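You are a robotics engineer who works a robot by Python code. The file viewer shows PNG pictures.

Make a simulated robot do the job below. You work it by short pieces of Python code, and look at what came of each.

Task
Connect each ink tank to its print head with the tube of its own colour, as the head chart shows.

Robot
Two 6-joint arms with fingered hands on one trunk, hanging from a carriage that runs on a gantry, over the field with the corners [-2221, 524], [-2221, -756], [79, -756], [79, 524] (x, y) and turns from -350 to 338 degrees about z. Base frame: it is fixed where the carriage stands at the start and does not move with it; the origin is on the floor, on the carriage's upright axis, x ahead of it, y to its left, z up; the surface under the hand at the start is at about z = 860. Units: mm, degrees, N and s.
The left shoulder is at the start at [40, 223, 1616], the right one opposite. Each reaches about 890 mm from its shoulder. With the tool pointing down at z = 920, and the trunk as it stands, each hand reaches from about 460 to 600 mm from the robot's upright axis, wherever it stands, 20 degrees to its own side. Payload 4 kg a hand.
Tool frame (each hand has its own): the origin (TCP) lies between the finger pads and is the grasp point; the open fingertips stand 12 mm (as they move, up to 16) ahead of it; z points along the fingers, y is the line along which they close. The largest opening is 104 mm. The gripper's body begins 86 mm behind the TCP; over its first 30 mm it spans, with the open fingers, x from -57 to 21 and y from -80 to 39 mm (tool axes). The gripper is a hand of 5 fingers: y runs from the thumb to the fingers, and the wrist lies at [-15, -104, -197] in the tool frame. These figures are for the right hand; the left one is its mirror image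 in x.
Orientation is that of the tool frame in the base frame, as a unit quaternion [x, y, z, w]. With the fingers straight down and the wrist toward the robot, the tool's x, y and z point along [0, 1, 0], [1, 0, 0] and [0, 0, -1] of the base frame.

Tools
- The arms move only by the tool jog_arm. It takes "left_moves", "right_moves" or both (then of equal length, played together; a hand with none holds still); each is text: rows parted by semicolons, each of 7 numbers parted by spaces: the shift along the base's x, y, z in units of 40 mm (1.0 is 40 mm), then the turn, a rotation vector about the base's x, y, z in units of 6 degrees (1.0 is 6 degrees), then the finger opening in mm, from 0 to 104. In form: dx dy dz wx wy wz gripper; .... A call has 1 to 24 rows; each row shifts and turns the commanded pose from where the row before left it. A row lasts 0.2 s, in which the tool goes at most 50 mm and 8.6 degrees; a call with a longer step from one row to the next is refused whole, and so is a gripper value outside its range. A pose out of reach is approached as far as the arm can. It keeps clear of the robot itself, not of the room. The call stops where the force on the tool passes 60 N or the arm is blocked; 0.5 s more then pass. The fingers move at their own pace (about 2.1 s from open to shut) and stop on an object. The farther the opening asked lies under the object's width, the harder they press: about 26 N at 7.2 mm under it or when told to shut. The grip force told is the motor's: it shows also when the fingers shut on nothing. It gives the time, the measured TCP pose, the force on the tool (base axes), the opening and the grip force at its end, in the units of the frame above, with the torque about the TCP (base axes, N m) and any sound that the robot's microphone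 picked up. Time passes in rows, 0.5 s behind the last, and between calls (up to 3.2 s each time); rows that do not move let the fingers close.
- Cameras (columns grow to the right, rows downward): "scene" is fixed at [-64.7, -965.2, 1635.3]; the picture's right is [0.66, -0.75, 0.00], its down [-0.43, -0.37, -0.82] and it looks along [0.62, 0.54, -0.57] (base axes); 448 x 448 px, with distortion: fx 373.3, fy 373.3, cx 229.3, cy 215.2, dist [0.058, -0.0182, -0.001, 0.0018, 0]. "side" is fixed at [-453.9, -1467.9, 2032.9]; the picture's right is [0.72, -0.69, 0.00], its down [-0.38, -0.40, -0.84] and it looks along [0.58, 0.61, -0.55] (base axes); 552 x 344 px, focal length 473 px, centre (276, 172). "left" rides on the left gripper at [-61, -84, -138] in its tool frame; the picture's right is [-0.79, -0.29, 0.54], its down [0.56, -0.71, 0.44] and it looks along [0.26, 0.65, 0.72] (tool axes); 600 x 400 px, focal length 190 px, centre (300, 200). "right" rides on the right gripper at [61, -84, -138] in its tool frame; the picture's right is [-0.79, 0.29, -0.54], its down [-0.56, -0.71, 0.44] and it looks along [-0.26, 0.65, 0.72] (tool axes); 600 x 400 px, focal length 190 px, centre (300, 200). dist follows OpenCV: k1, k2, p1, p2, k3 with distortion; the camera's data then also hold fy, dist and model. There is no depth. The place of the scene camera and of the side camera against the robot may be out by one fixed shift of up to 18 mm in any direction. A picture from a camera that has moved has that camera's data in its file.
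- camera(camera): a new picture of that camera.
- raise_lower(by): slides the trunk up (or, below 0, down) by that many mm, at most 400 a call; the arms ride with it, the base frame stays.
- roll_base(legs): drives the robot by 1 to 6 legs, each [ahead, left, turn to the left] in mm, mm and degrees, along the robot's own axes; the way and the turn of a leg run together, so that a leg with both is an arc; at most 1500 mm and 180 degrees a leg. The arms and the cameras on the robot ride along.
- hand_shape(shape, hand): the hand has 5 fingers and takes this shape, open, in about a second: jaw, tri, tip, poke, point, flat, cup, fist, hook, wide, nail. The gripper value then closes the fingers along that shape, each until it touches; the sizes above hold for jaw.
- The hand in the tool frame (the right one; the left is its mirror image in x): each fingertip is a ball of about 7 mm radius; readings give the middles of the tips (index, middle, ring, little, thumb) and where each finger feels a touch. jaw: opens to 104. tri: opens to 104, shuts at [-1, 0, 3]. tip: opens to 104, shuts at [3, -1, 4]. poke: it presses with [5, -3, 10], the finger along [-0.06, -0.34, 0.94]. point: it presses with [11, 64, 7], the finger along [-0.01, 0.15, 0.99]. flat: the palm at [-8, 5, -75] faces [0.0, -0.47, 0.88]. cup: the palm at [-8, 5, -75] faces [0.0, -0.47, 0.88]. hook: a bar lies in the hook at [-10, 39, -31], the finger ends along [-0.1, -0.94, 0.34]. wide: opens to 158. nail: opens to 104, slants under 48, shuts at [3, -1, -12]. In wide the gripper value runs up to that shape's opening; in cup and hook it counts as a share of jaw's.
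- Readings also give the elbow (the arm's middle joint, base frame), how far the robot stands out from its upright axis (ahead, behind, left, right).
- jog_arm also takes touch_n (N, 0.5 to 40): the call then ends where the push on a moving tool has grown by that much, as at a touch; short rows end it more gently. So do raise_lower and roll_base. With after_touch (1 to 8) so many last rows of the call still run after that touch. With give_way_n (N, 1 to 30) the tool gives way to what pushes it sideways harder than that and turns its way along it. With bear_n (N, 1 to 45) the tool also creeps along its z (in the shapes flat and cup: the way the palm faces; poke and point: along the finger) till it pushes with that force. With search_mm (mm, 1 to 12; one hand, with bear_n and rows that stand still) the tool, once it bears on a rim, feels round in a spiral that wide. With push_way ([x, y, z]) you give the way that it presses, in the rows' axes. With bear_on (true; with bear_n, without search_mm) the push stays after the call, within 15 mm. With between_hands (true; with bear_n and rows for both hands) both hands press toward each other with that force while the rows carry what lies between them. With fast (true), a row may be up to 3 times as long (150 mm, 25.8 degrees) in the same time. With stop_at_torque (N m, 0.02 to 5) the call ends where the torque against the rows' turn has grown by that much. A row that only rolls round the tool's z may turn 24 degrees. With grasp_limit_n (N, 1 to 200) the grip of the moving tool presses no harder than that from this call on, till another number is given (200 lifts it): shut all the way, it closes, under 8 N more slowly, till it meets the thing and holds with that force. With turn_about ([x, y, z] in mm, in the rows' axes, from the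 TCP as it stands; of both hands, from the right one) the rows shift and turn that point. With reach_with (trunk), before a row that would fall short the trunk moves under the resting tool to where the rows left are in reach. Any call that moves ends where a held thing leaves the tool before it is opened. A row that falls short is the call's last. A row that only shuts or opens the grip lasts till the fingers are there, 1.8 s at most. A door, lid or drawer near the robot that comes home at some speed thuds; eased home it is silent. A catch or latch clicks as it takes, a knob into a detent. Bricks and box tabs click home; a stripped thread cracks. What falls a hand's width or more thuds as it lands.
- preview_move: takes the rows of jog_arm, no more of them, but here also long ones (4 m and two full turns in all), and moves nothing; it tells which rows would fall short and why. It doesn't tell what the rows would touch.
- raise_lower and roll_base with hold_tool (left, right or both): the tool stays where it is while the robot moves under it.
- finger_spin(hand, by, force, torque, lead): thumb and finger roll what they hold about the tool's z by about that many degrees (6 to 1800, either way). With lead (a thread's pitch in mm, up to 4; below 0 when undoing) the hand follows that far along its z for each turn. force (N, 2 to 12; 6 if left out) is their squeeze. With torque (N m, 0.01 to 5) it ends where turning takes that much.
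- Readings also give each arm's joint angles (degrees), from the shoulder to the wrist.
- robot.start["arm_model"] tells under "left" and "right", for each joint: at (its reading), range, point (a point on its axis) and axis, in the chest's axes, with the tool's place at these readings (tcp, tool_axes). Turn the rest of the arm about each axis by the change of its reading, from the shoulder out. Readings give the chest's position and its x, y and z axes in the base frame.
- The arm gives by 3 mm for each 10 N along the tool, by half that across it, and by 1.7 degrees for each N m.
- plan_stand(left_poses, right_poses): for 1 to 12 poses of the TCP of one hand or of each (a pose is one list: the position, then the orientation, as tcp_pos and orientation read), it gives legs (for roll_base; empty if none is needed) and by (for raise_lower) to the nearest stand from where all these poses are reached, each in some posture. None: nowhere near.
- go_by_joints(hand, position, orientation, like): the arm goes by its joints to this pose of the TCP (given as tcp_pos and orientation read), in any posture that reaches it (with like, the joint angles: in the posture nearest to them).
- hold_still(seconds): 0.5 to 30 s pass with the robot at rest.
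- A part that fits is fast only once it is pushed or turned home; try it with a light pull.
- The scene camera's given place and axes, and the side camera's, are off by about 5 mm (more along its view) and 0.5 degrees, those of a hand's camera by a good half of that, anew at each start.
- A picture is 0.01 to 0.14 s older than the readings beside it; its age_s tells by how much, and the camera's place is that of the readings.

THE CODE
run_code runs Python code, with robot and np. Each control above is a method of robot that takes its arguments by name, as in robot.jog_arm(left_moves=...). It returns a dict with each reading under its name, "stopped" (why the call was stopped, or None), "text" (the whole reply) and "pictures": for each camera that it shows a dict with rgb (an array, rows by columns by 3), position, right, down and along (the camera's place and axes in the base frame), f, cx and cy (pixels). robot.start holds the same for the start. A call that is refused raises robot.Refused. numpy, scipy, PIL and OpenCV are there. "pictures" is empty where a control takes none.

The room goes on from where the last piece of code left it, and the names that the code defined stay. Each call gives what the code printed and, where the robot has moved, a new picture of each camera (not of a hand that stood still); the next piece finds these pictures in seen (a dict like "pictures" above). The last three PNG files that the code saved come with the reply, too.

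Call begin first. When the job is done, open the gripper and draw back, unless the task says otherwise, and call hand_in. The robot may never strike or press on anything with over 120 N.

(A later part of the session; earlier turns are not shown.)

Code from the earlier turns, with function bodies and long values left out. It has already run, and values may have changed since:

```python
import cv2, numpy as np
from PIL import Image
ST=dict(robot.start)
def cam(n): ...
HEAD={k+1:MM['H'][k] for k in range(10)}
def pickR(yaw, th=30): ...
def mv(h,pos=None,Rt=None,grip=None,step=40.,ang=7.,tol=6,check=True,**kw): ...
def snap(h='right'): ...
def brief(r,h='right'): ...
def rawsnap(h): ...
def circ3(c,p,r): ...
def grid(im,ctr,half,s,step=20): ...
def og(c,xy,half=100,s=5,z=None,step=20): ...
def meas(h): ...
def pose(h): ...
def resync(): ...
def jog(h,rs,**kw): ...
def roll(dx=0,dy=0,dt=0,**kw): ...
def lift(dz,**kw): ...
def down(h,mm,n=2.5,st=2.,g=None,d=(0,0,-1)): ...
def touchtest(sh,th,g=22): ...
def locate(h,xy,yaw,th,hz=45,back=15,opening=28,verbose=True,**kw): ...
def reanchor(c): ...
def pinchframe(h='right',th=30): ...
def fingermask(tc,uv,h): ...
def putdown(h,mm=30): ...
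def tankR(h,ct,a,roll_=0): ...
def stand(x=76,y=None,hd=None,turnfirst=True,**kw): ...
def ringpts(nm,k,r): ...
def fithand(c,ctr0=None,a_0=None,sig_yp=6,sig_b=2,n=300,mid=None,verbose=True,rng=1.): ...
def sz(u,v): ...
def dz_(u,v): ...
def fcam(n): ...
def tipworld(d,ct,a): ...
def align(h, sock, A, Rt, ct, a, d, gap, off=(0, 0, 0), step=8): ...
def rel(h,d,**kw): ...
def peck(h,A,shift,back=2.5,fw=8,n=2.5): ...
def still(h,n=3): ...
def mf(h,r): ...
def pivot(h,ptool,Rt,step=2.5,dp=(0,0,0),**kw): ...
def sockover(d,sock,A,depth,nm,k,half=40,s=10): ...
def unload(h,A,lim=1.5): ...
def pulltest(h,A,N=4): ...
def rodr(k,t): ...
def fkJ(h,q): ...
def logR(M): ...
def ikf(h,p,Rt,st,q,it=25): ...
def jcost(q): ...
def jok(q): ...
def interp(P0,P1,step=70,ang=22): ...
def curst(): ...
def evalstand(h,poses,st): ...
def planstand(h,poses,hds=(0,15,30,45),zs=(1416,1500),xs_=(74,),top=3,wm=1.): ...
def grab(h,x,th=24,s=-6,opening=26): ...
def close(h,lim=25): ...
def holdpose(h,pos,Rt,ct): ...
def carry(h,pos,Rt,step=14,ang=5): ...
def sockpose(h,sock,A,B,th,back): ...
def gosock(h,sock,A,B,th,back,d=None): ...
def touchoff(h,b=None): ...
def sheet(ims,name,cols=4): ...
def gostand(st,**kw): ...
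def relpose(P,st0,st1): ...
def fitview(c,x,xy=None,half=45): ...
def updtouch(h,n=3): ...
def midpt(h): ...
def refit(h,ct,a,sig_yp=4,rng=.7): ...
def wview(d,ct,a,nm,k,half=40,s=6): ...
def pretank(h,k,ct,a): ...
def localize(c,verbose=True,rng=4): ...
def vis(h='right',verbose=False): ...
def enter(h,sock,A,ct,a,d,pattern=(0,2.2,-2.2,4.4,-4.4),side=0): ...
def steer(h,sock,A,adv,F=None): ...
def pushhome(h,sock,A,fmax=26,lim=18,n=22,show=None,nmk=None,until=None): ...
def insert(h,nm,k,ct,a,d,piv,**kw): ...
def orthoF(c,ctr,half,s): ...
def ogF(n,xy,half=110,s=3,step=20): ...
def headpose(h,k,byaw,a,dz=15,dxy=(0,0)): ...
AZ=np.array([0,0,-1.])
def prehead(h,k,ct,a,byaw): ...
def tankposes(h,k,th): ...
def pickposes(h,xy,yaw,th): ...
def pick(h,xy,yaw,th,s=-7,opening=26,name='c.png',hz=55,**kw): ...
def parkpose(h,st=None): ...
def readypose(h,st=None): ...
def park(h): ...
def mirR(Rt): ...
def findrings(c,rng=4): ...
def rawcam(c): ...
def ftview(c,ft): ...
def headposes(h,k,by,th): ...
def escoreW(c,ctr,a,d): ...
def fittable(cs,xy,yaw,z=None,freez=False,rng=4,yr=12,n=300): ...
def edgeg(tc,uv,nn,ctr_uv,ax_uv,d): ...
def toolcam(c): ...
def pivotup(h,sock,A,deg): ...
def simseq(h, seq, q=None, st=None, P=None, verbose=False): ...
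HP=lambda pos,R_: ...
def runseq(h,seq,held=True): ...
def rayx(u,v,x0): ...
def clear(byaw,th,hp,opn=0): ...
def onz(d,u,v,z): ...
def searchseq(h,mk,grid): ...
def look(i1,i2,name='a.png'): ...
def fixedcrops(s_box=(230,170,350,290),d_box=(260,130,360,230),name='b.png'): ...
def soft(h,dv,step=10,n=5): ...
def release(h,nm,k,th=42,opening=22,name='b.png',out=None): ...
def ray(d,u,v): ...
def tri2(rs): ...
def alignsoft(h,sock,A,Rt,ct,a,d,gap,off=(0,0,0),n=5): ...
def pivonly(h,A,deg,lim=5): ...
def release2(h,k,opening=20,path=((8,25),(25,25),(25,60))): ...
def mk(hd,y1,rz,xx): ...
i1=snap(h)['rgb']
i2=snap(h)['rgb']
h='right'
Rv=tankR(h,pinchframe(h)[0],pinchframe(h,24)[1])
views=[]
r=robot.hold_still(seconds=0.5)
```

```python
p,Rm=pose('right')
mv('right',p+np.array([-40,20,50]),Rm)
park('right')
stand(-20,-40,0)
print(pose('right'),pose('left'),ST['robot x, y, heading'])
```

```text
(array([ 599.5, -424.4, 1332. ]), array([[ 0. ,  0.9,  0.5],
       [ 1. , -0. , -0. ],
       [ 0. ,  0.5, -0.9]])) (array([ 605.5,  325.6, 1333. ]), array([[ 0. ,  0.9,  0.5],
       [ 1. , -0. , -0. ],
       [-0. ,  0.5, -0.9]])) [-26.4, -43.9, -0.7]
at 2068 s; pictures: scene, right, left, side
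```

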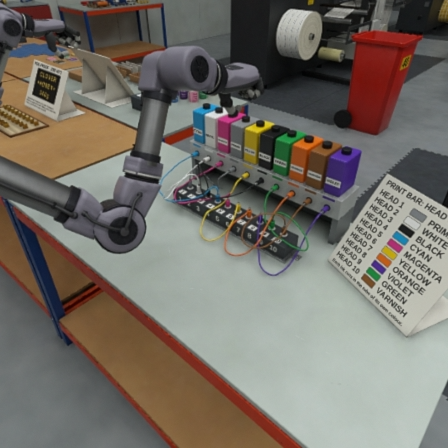

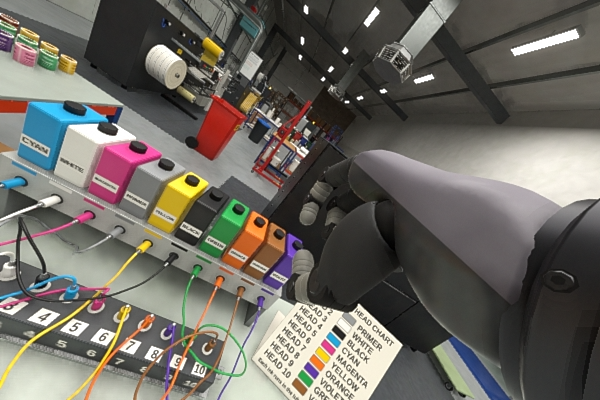

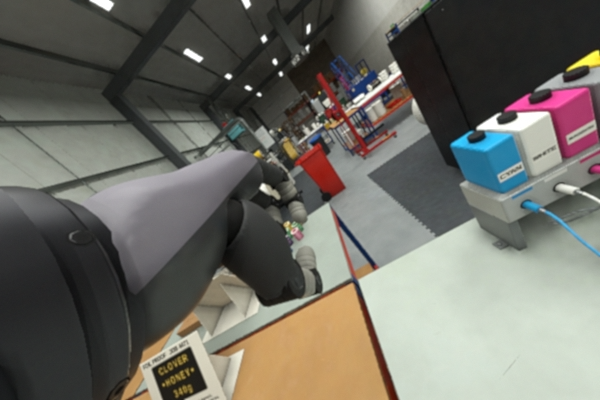

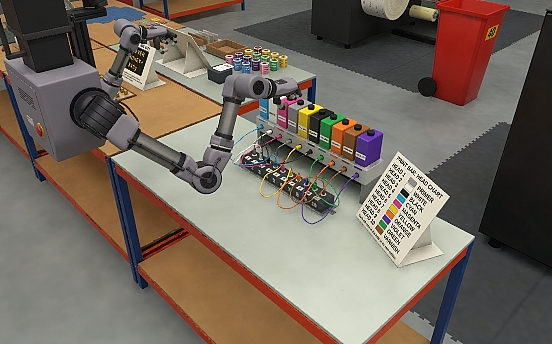

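```python
mv('right',*readypose('right'))
print(pose('right'))
mv('right',[510,-300,1100],pickR(90,25))
d=robot.camera(camera='right')['pictures']['right']
from PIL import Image
Image.fromarray(d['rgb']).resize((1500,1000),Image.LANCZOS).save('/tmp/fin1.png')
print(ST['right_elbow'], d['position'])
```

```text
(array([ 540.2, -370.3, 1120.5]), array([[-0. ,  1. ,  0.2],
       [ 1. , -0. ,  0.3],
       [ 0.3,  0.2, -1. ]]))
[131.6, -365.3, 1112.8] [ 427.  -302.8 1250.3]
at 2071 s; pictures: scene, right, side, fin1.png
```

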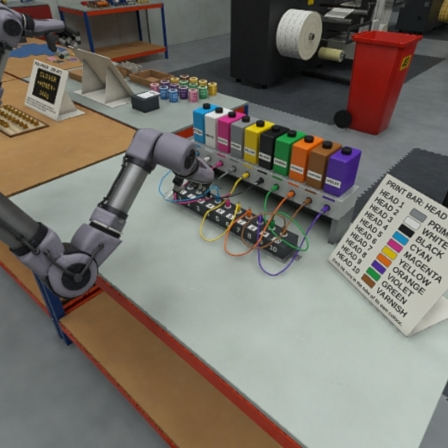

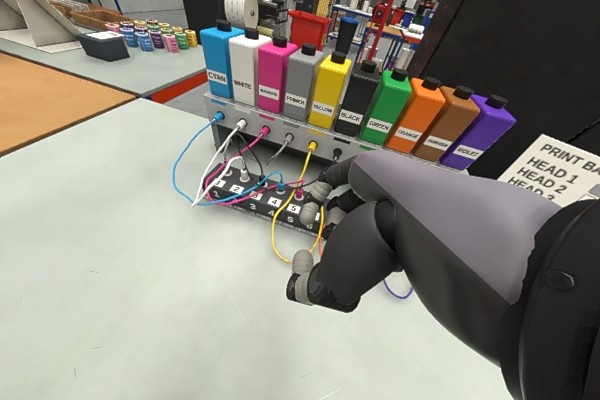

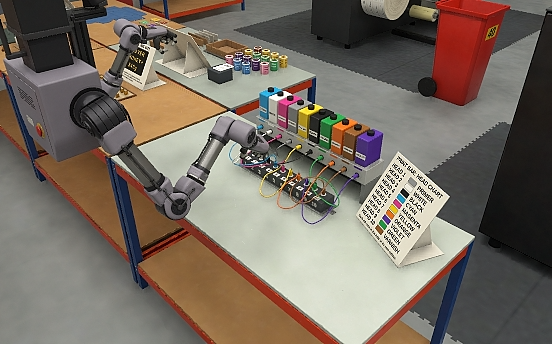

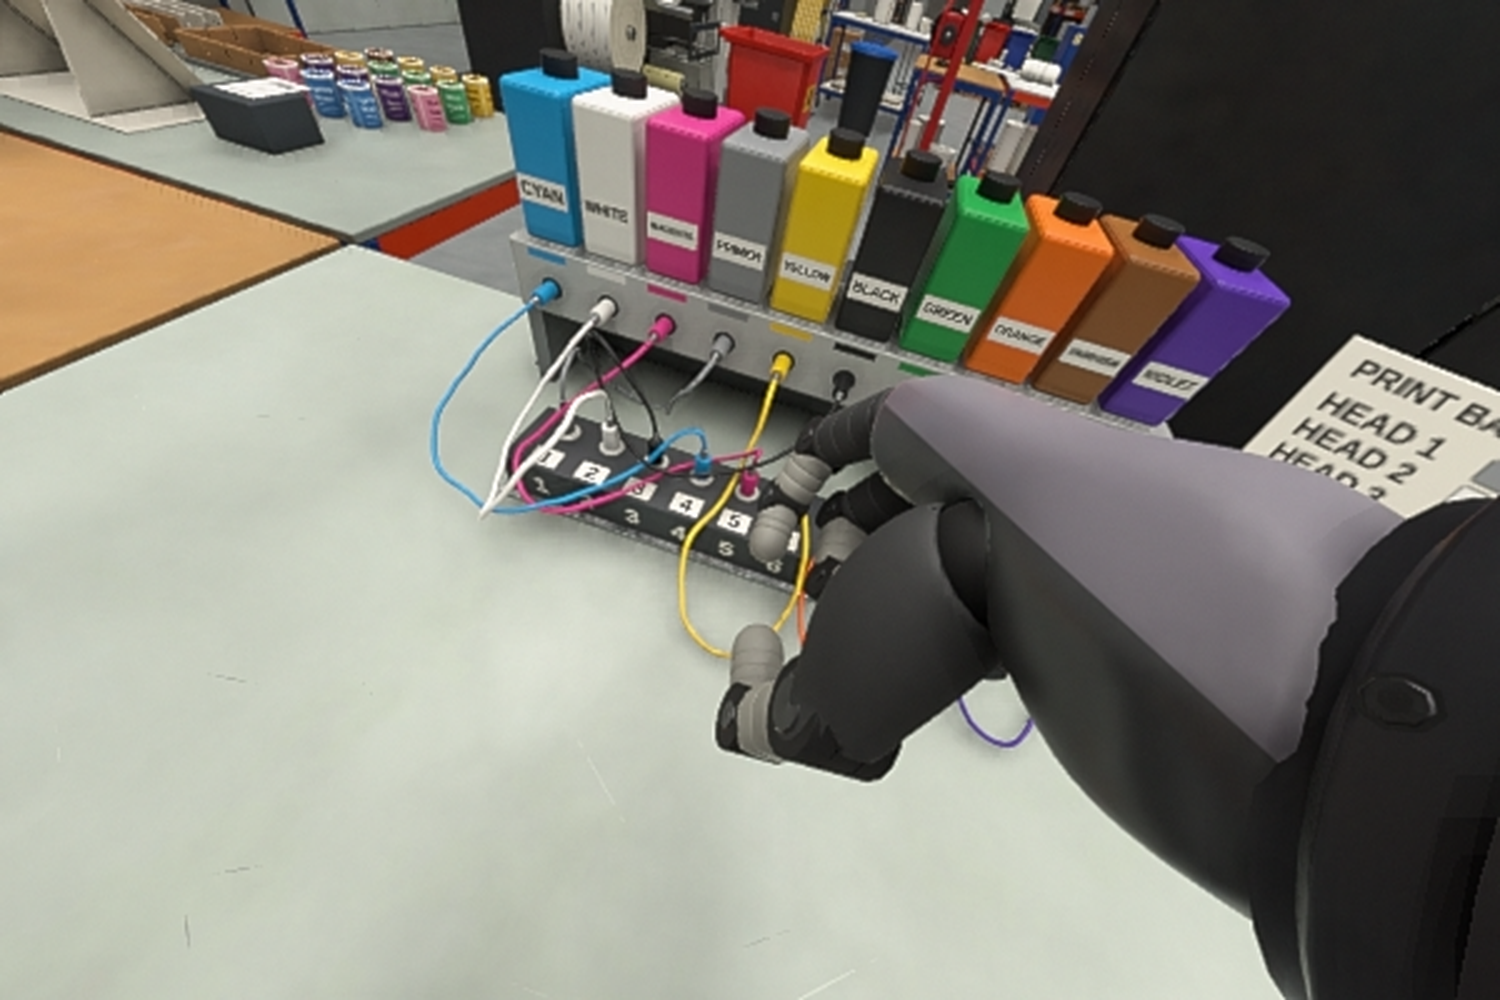

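```python
mv('right',[490,-300,1000],pickR(90,25))
d1=robot.camera(camera='right')['pictures']['right']
print(ST['right_elbow'],ST['right_force'])
mv('right',[490,-500,1000],pickR(90,25))
d2=robot.camera(camera='right')['pictures']['right']
print(ST['right_elbow'],ST['right_force'])
ims=[]
for k in range(1,11):
    dd=d1 if k<=5 else d2
    o=sockover(dd,HEAD[k],AZ,14.2,'H',k,24,7)
    ims.append(np.array(o))
print([i.shape for i in ims])
hh=min(i.shape[0] for i in ims);ww=min(i.shape[1] for i in ims)
ims=[i[:hh,:ww] for i in ims]
Image.fromarray(np.vstack([np.hstack(ims[:5]),np.hstack(ims[5:])])).save('/tmp/fin_over.png')
Image.fromarray(d1['rgb'][:260,100:400]).resize((1200,1040),Image.LANCZOS).save('/tmp/fin2.png')
Image.fromarray(d2['rgb'][:260,100:400]).resize((1200,1040),Image.LANCZOS).save('/tmp/fin3.png')
```

```text
[82.0, -353.9, 1092.1] [0.0, 0.3, -0.5]
[77.1, -510.3, 1182.4] [0.5, -0.5, -0.1]
[(336, 336, 3), (336, 336, 3), (336, 336, 3), (336, 336, 3), (336, 336, 3), (336, 336, 3), (336, 336, 3), (336, 336, 3), (336, 336, 3), (336, 336, 3)]
at 2074 s; pictures: scene, right, side, fin_over.png, fin2.png, fin3.png
```

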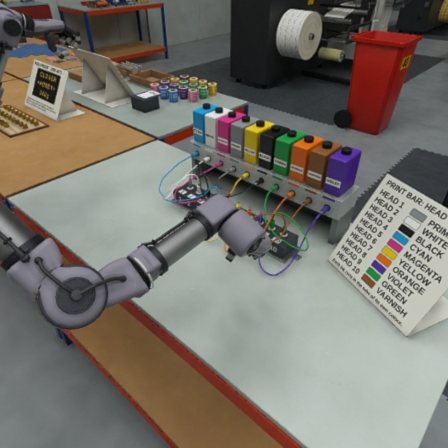

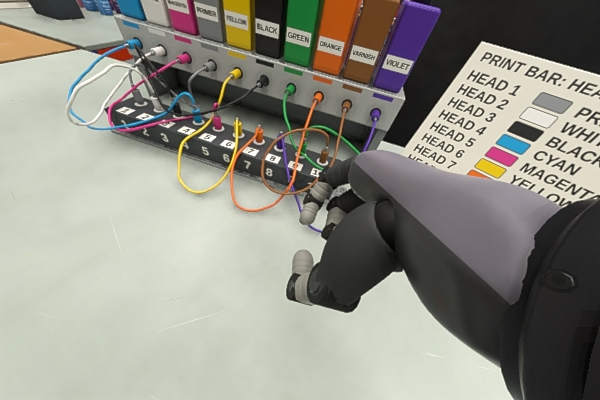

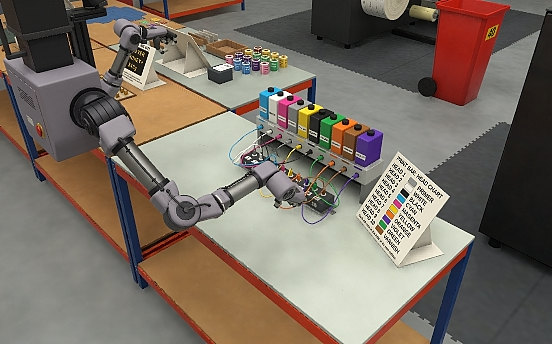

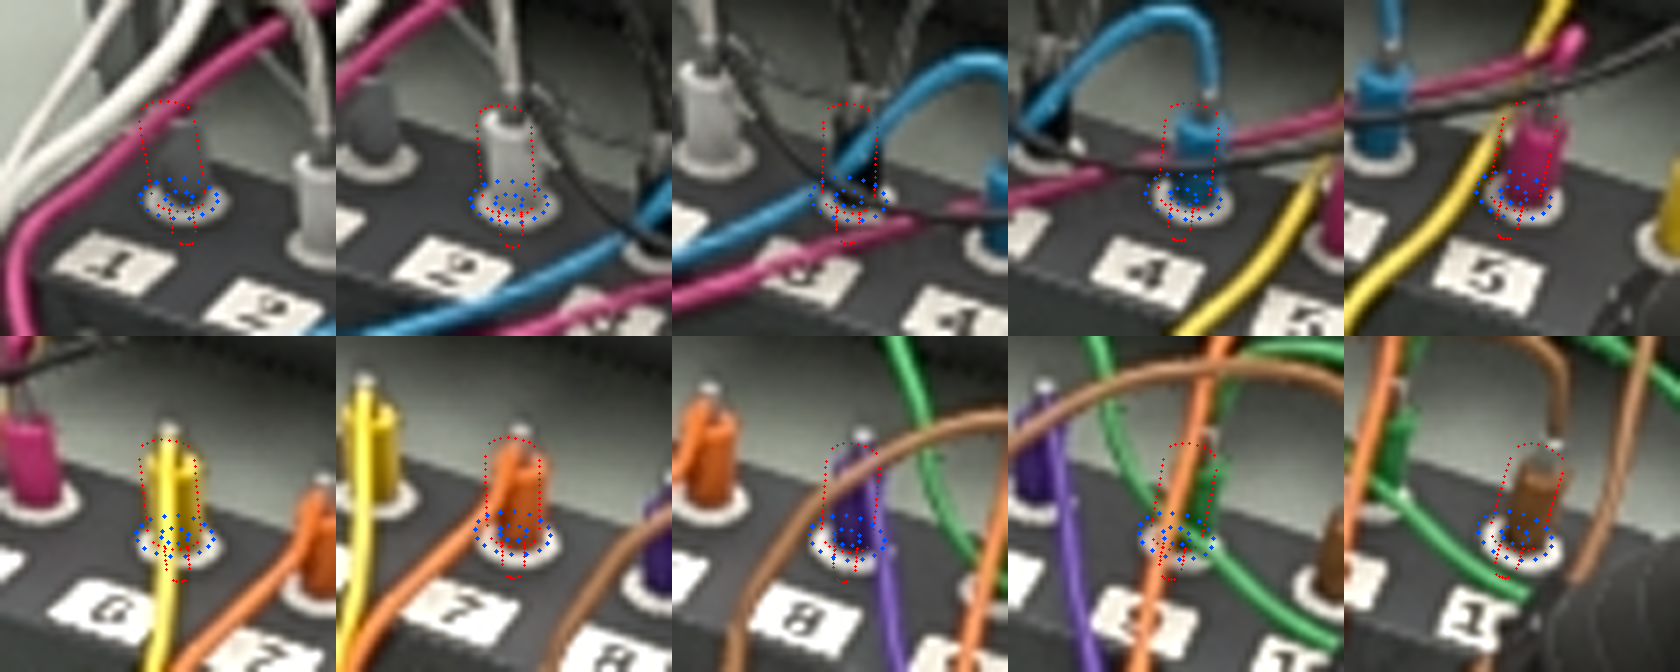

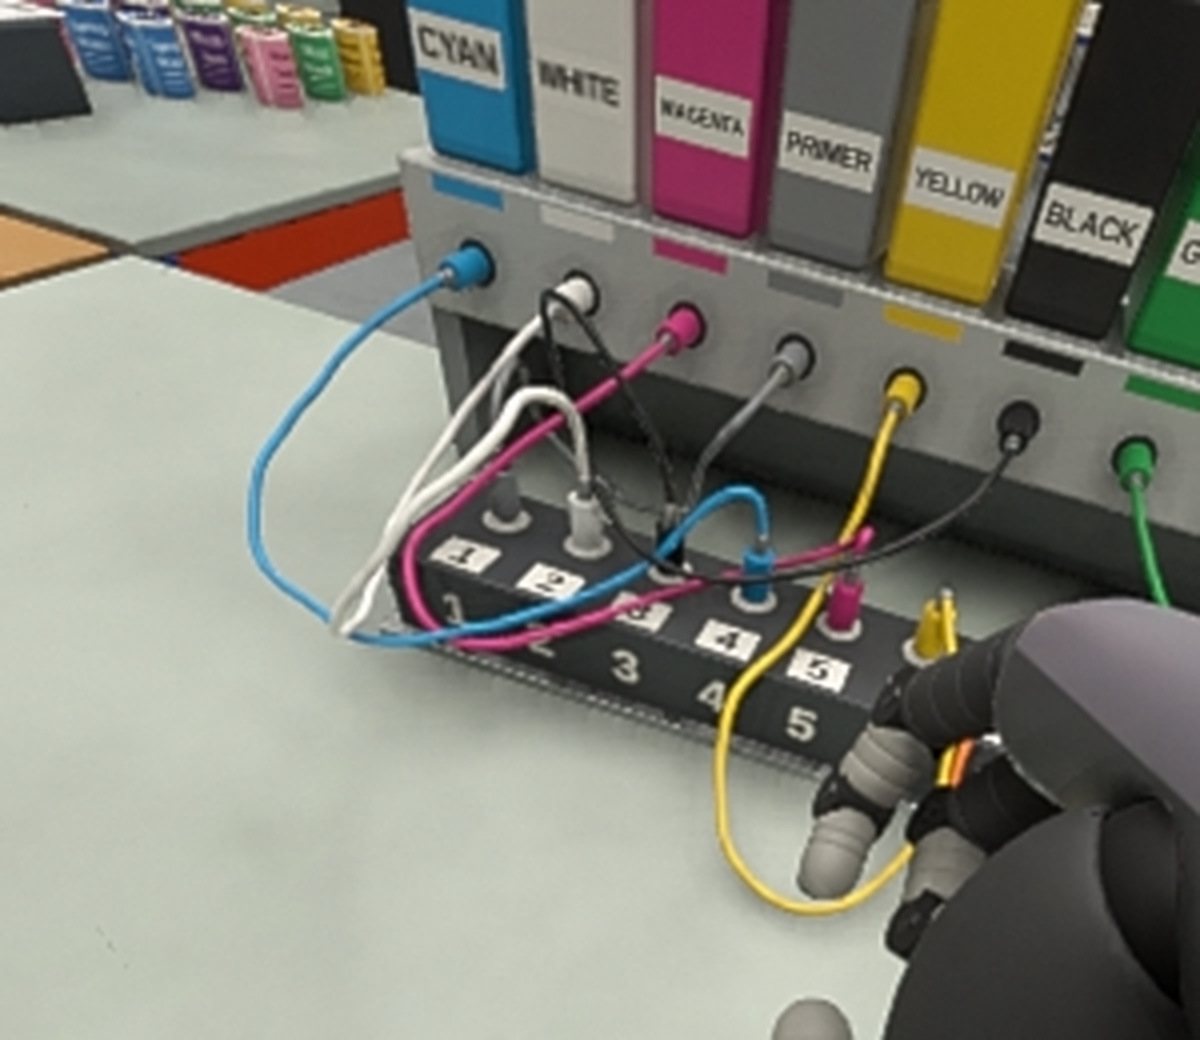

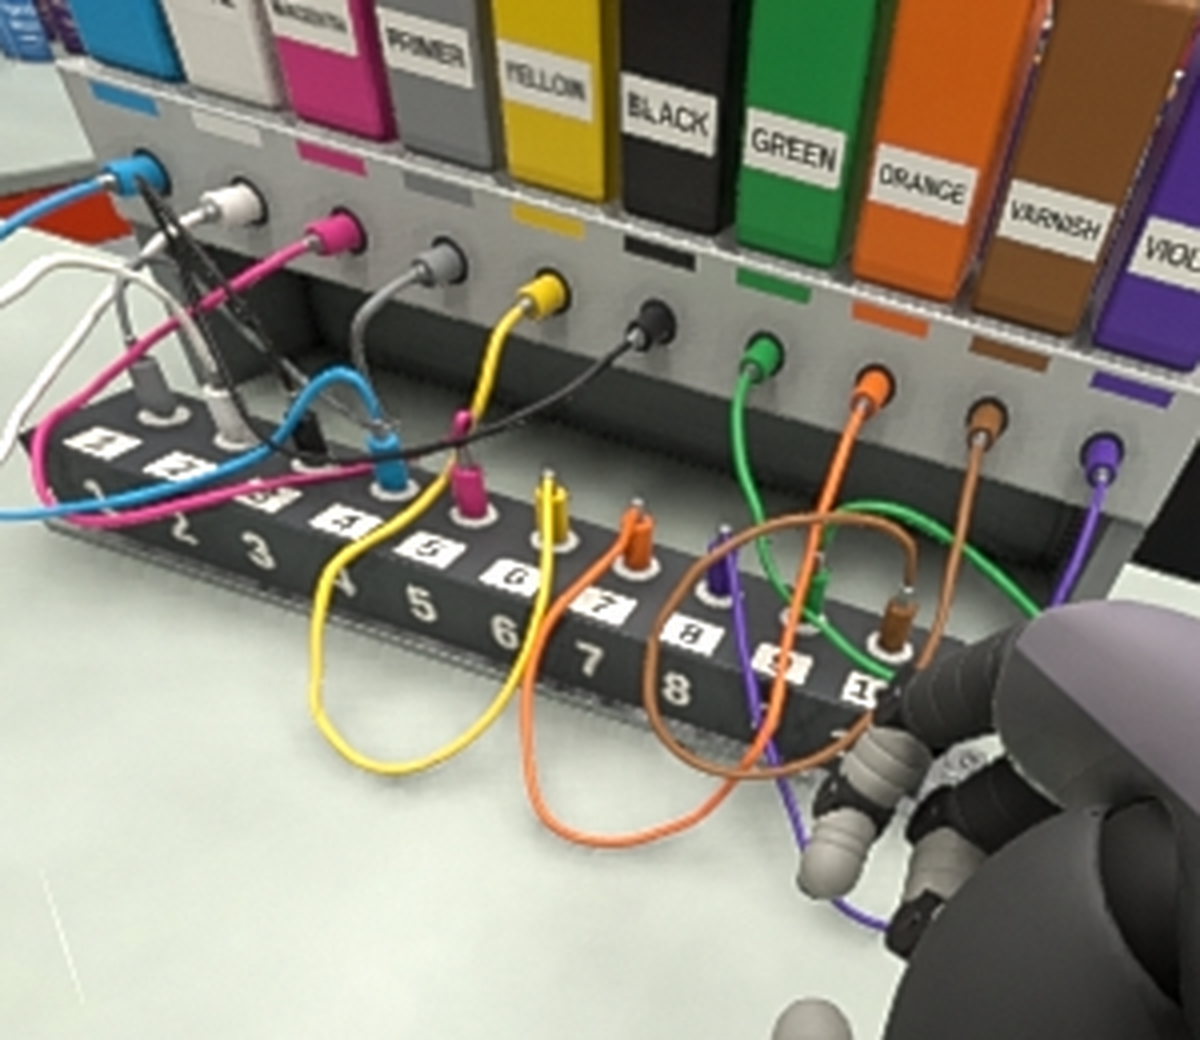

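```python
ds=[]
for y in (-580,-540):
    mv('right',[490,y,1000],pickR(90,25))
    ds.append(robot.camera(camera='right')['pictures']['right'])
mv('right',[490,-540,1070],pickR(90,25))
mv('right',[540,-540,1110],pickR(90,25))
ds.append(robot.camera(camera='right')['pictures']['right'])
rows_=[]
for dd in ds:
    rows_.append(np.hstack([np.array(sockover(dd,HEAD[k],AZ,14.2,'H',k,24,7))[:336,:336] for k in (7,8,9,10)]))
Image.fromarray(np.vstack(rows_)).save('/tmp/fin_over.png')
Image.fromarray(ds[0]['rgb'][:260,100:400]).resize((1200,1040),Image.LANCZOS).save('/tmp/fin2.png')
print(ST['right_force'])
```

```text
[1.0, -0.3, -1.0]
at 2077 s; pictures: scene, right, side, fin_over.png, fin2.png
```

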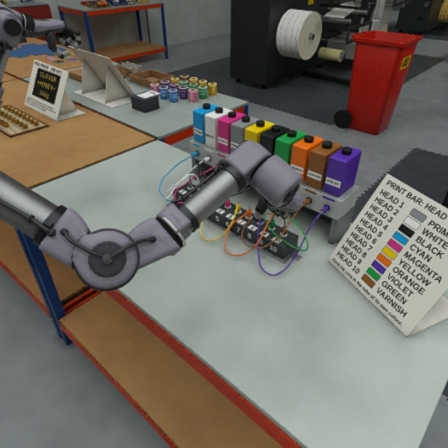

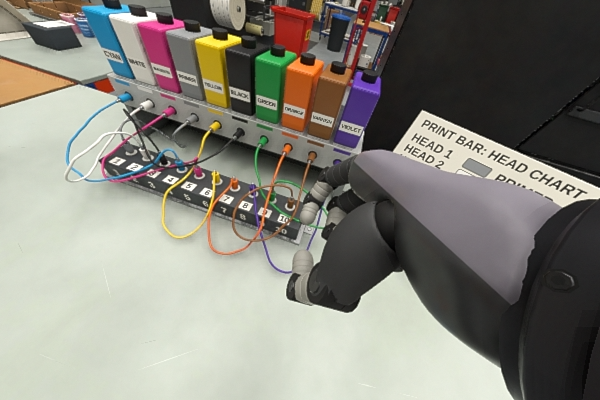

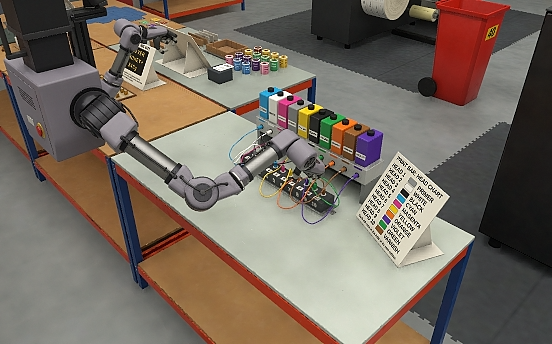

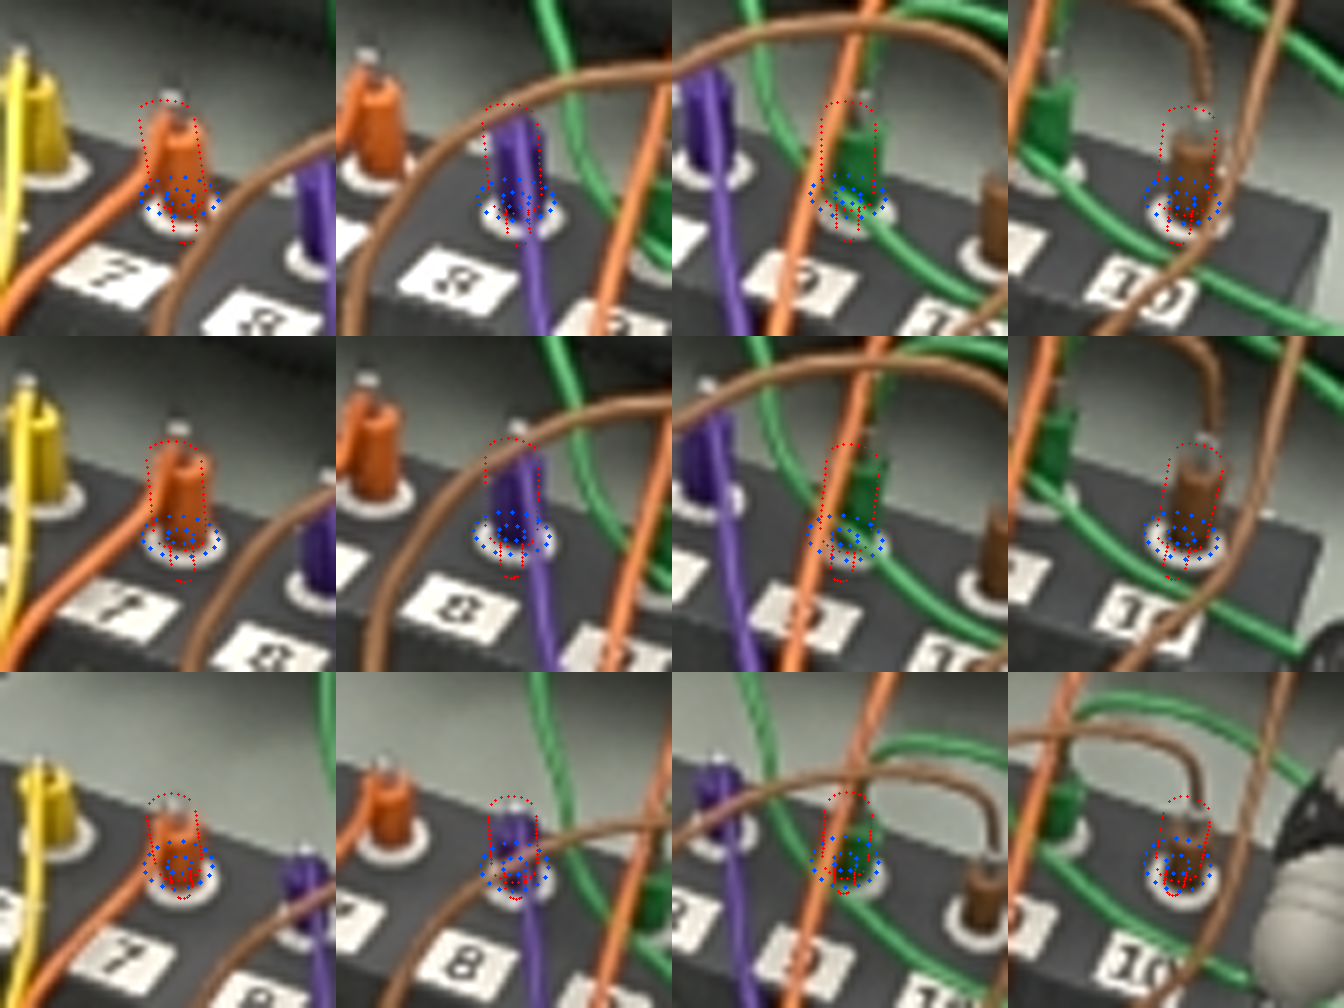

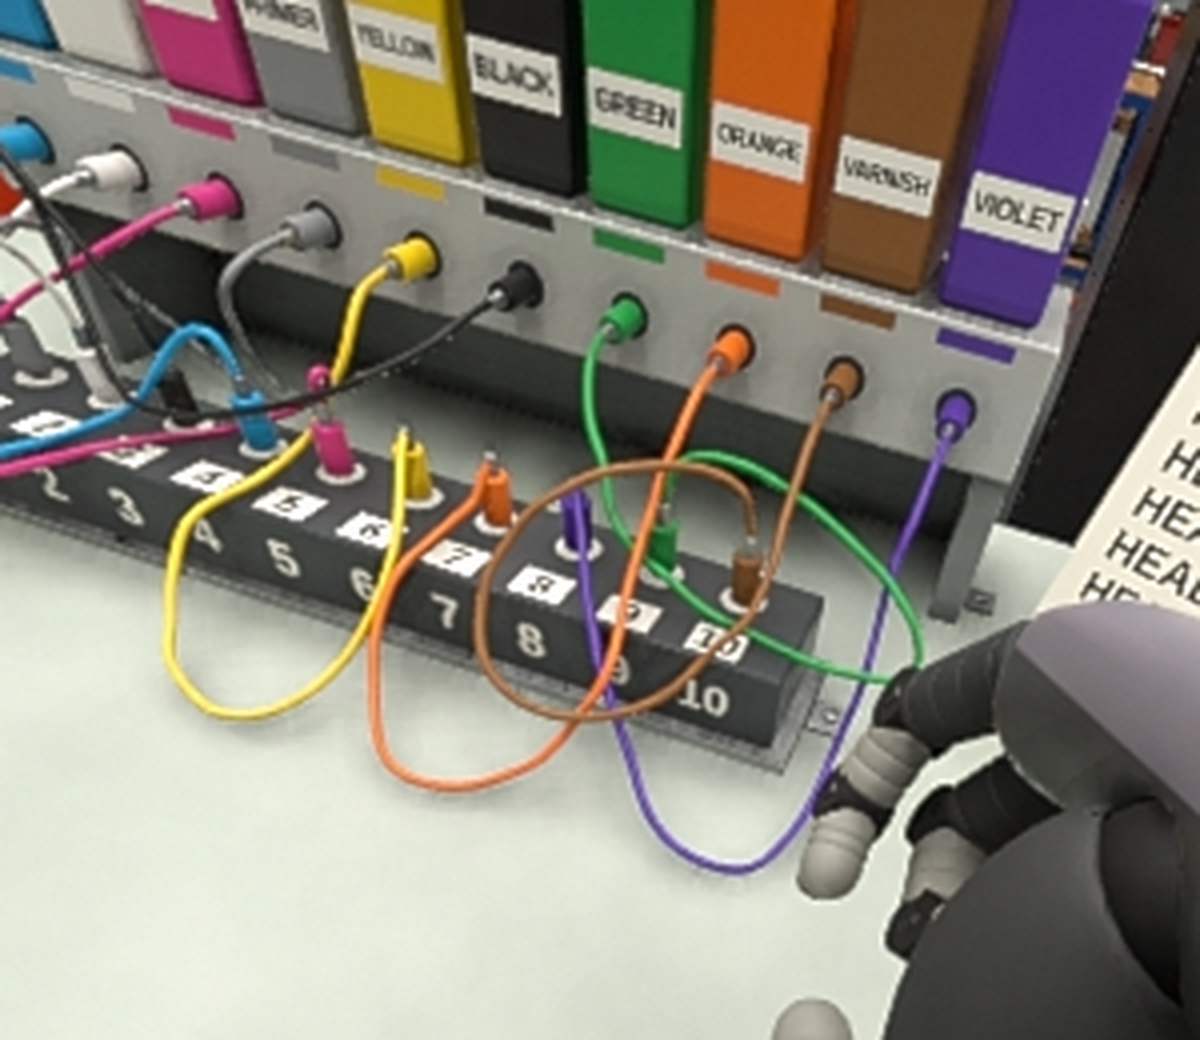

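```python
mv('right',[500,-450,1130],pickR(90,25))
park('right')
stand(-200,-40,0)
for h in ('left','right'):
    jog(h,[[0,0,0,0,0,0,90]])
r=robot.hold_still(seconds=3)
print(r['text'])
s=robot.camera(camera='scene')['pictures']['scene']
Image.fromarray(s['rgb'][80:350,140:448]).resize((1232,1080),Image.LANCZOS).save('/tmp/fin_scene.png')
```

```text
clock: 2089.1
left_tcp_pos: [437.3, 327.1, 1330.9]
left_orientation: [0.687, 0.678, 0.183, 0.185]
left_force: [1.0, -0.5, 0.1]
left_mean force: [0.0, -0.03, -0.05]
left_torque: [0.0, 0.02, -0.01]
left_grip_width: 90.6
left_grip_force: 0.0
left_shape: nail
left_fingertips: [[-9.7, 51.0, 4.5], [10.0, -4.0, -47.2], [26.5, -7.2, -55.2], [42.4, -10.1, -61.7], [0.1, -52.7, 2.4]]
left_joint angles: [37.4, 25.4, 0.0, 114.1, 22.3, -82.4, 10.1]
left_elbow: [64.2, 327.3, 1190.4]
right_tcp_pos: [425.7, -428.2, 1333.9]
right_orientation: [0.689, 0.677, 0.182, 0.183]
right_force: [0.8, 0.1, -0.8]
right_mean force: [0.09, -0.12, -0.07]
right_torque: [0.01, -0.03, 0.02]
right_grip_width: 90.0
right_grip_force: 0.0
right_shape: nail
right_fingertips: [[10.3, 50.5, 3.1], [-9.8, -4.0, -47.1], [-26.7, -7.7, -56.7], [-42.3, -9.8, -61.8], [0.0, -53.4, 3.0]]
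right_joint angles: [36.9, 27.3, 0.0, 114.5, 23.4, -82.2, 11.4]
right_elbow: [49.9, -424.3, 1189.5]
trunk travel left (down, up): [-592.0, 208.0]
robot x, y, heading: [-194.2, -35.9, -0.6]
stands out: [683.0, 94.0, 439.0, 451.0]
chest position: [-193.1, -39.6, 1419.0]
chest axes: [[0.9999, -0.0105, 0.0], [0.0105, 0.9999, 0.0], [0.0, 0.0, 1.0]]
at 2089 s; pictures: scene, right, left, side, fin_scene.png
```

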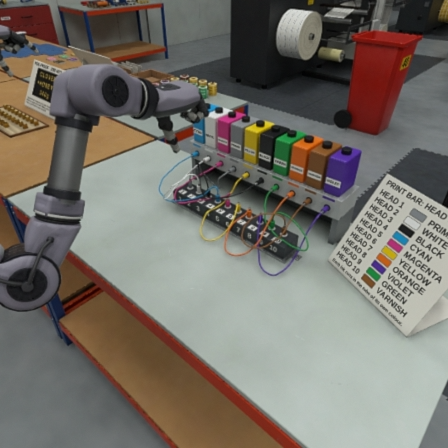

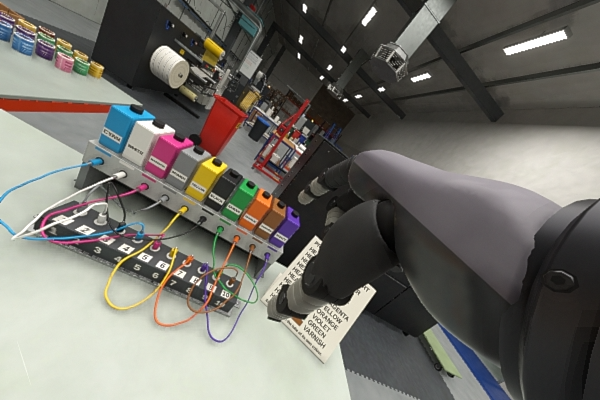

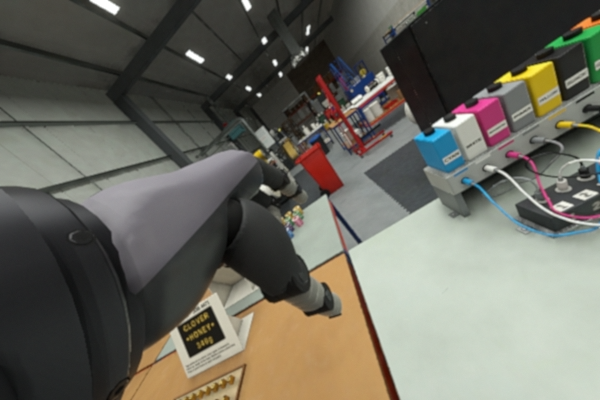

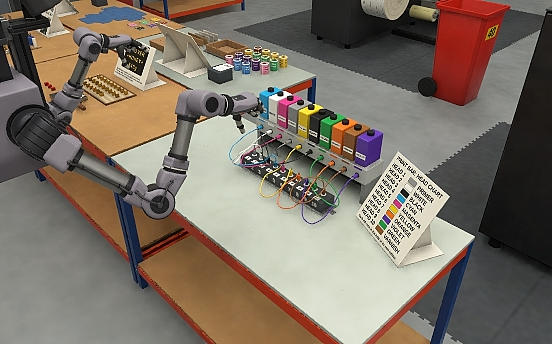

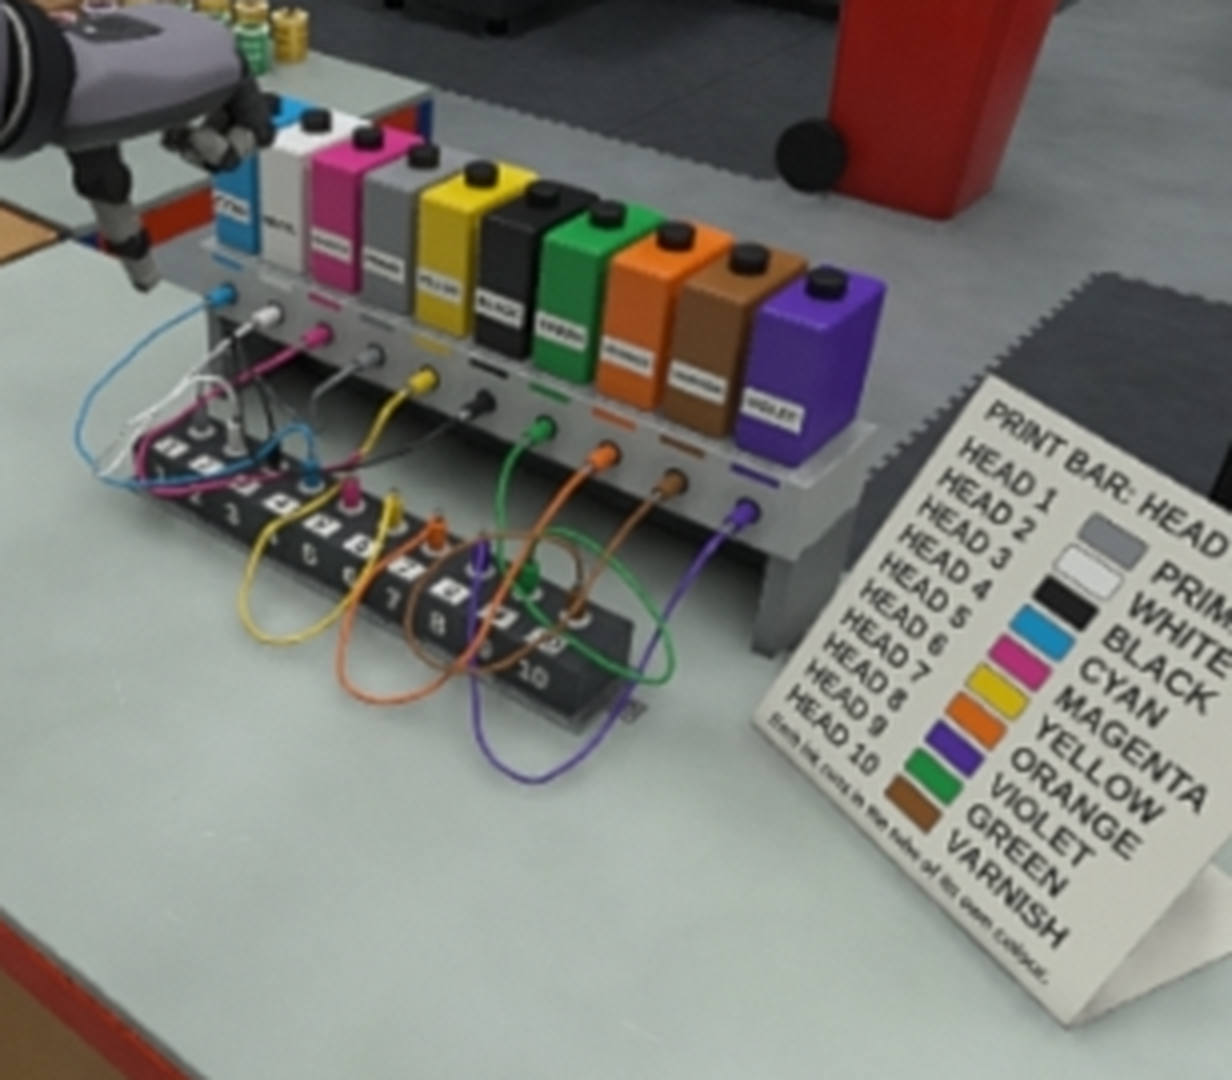

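Request:
hand_in()

```text
Handed in.
```

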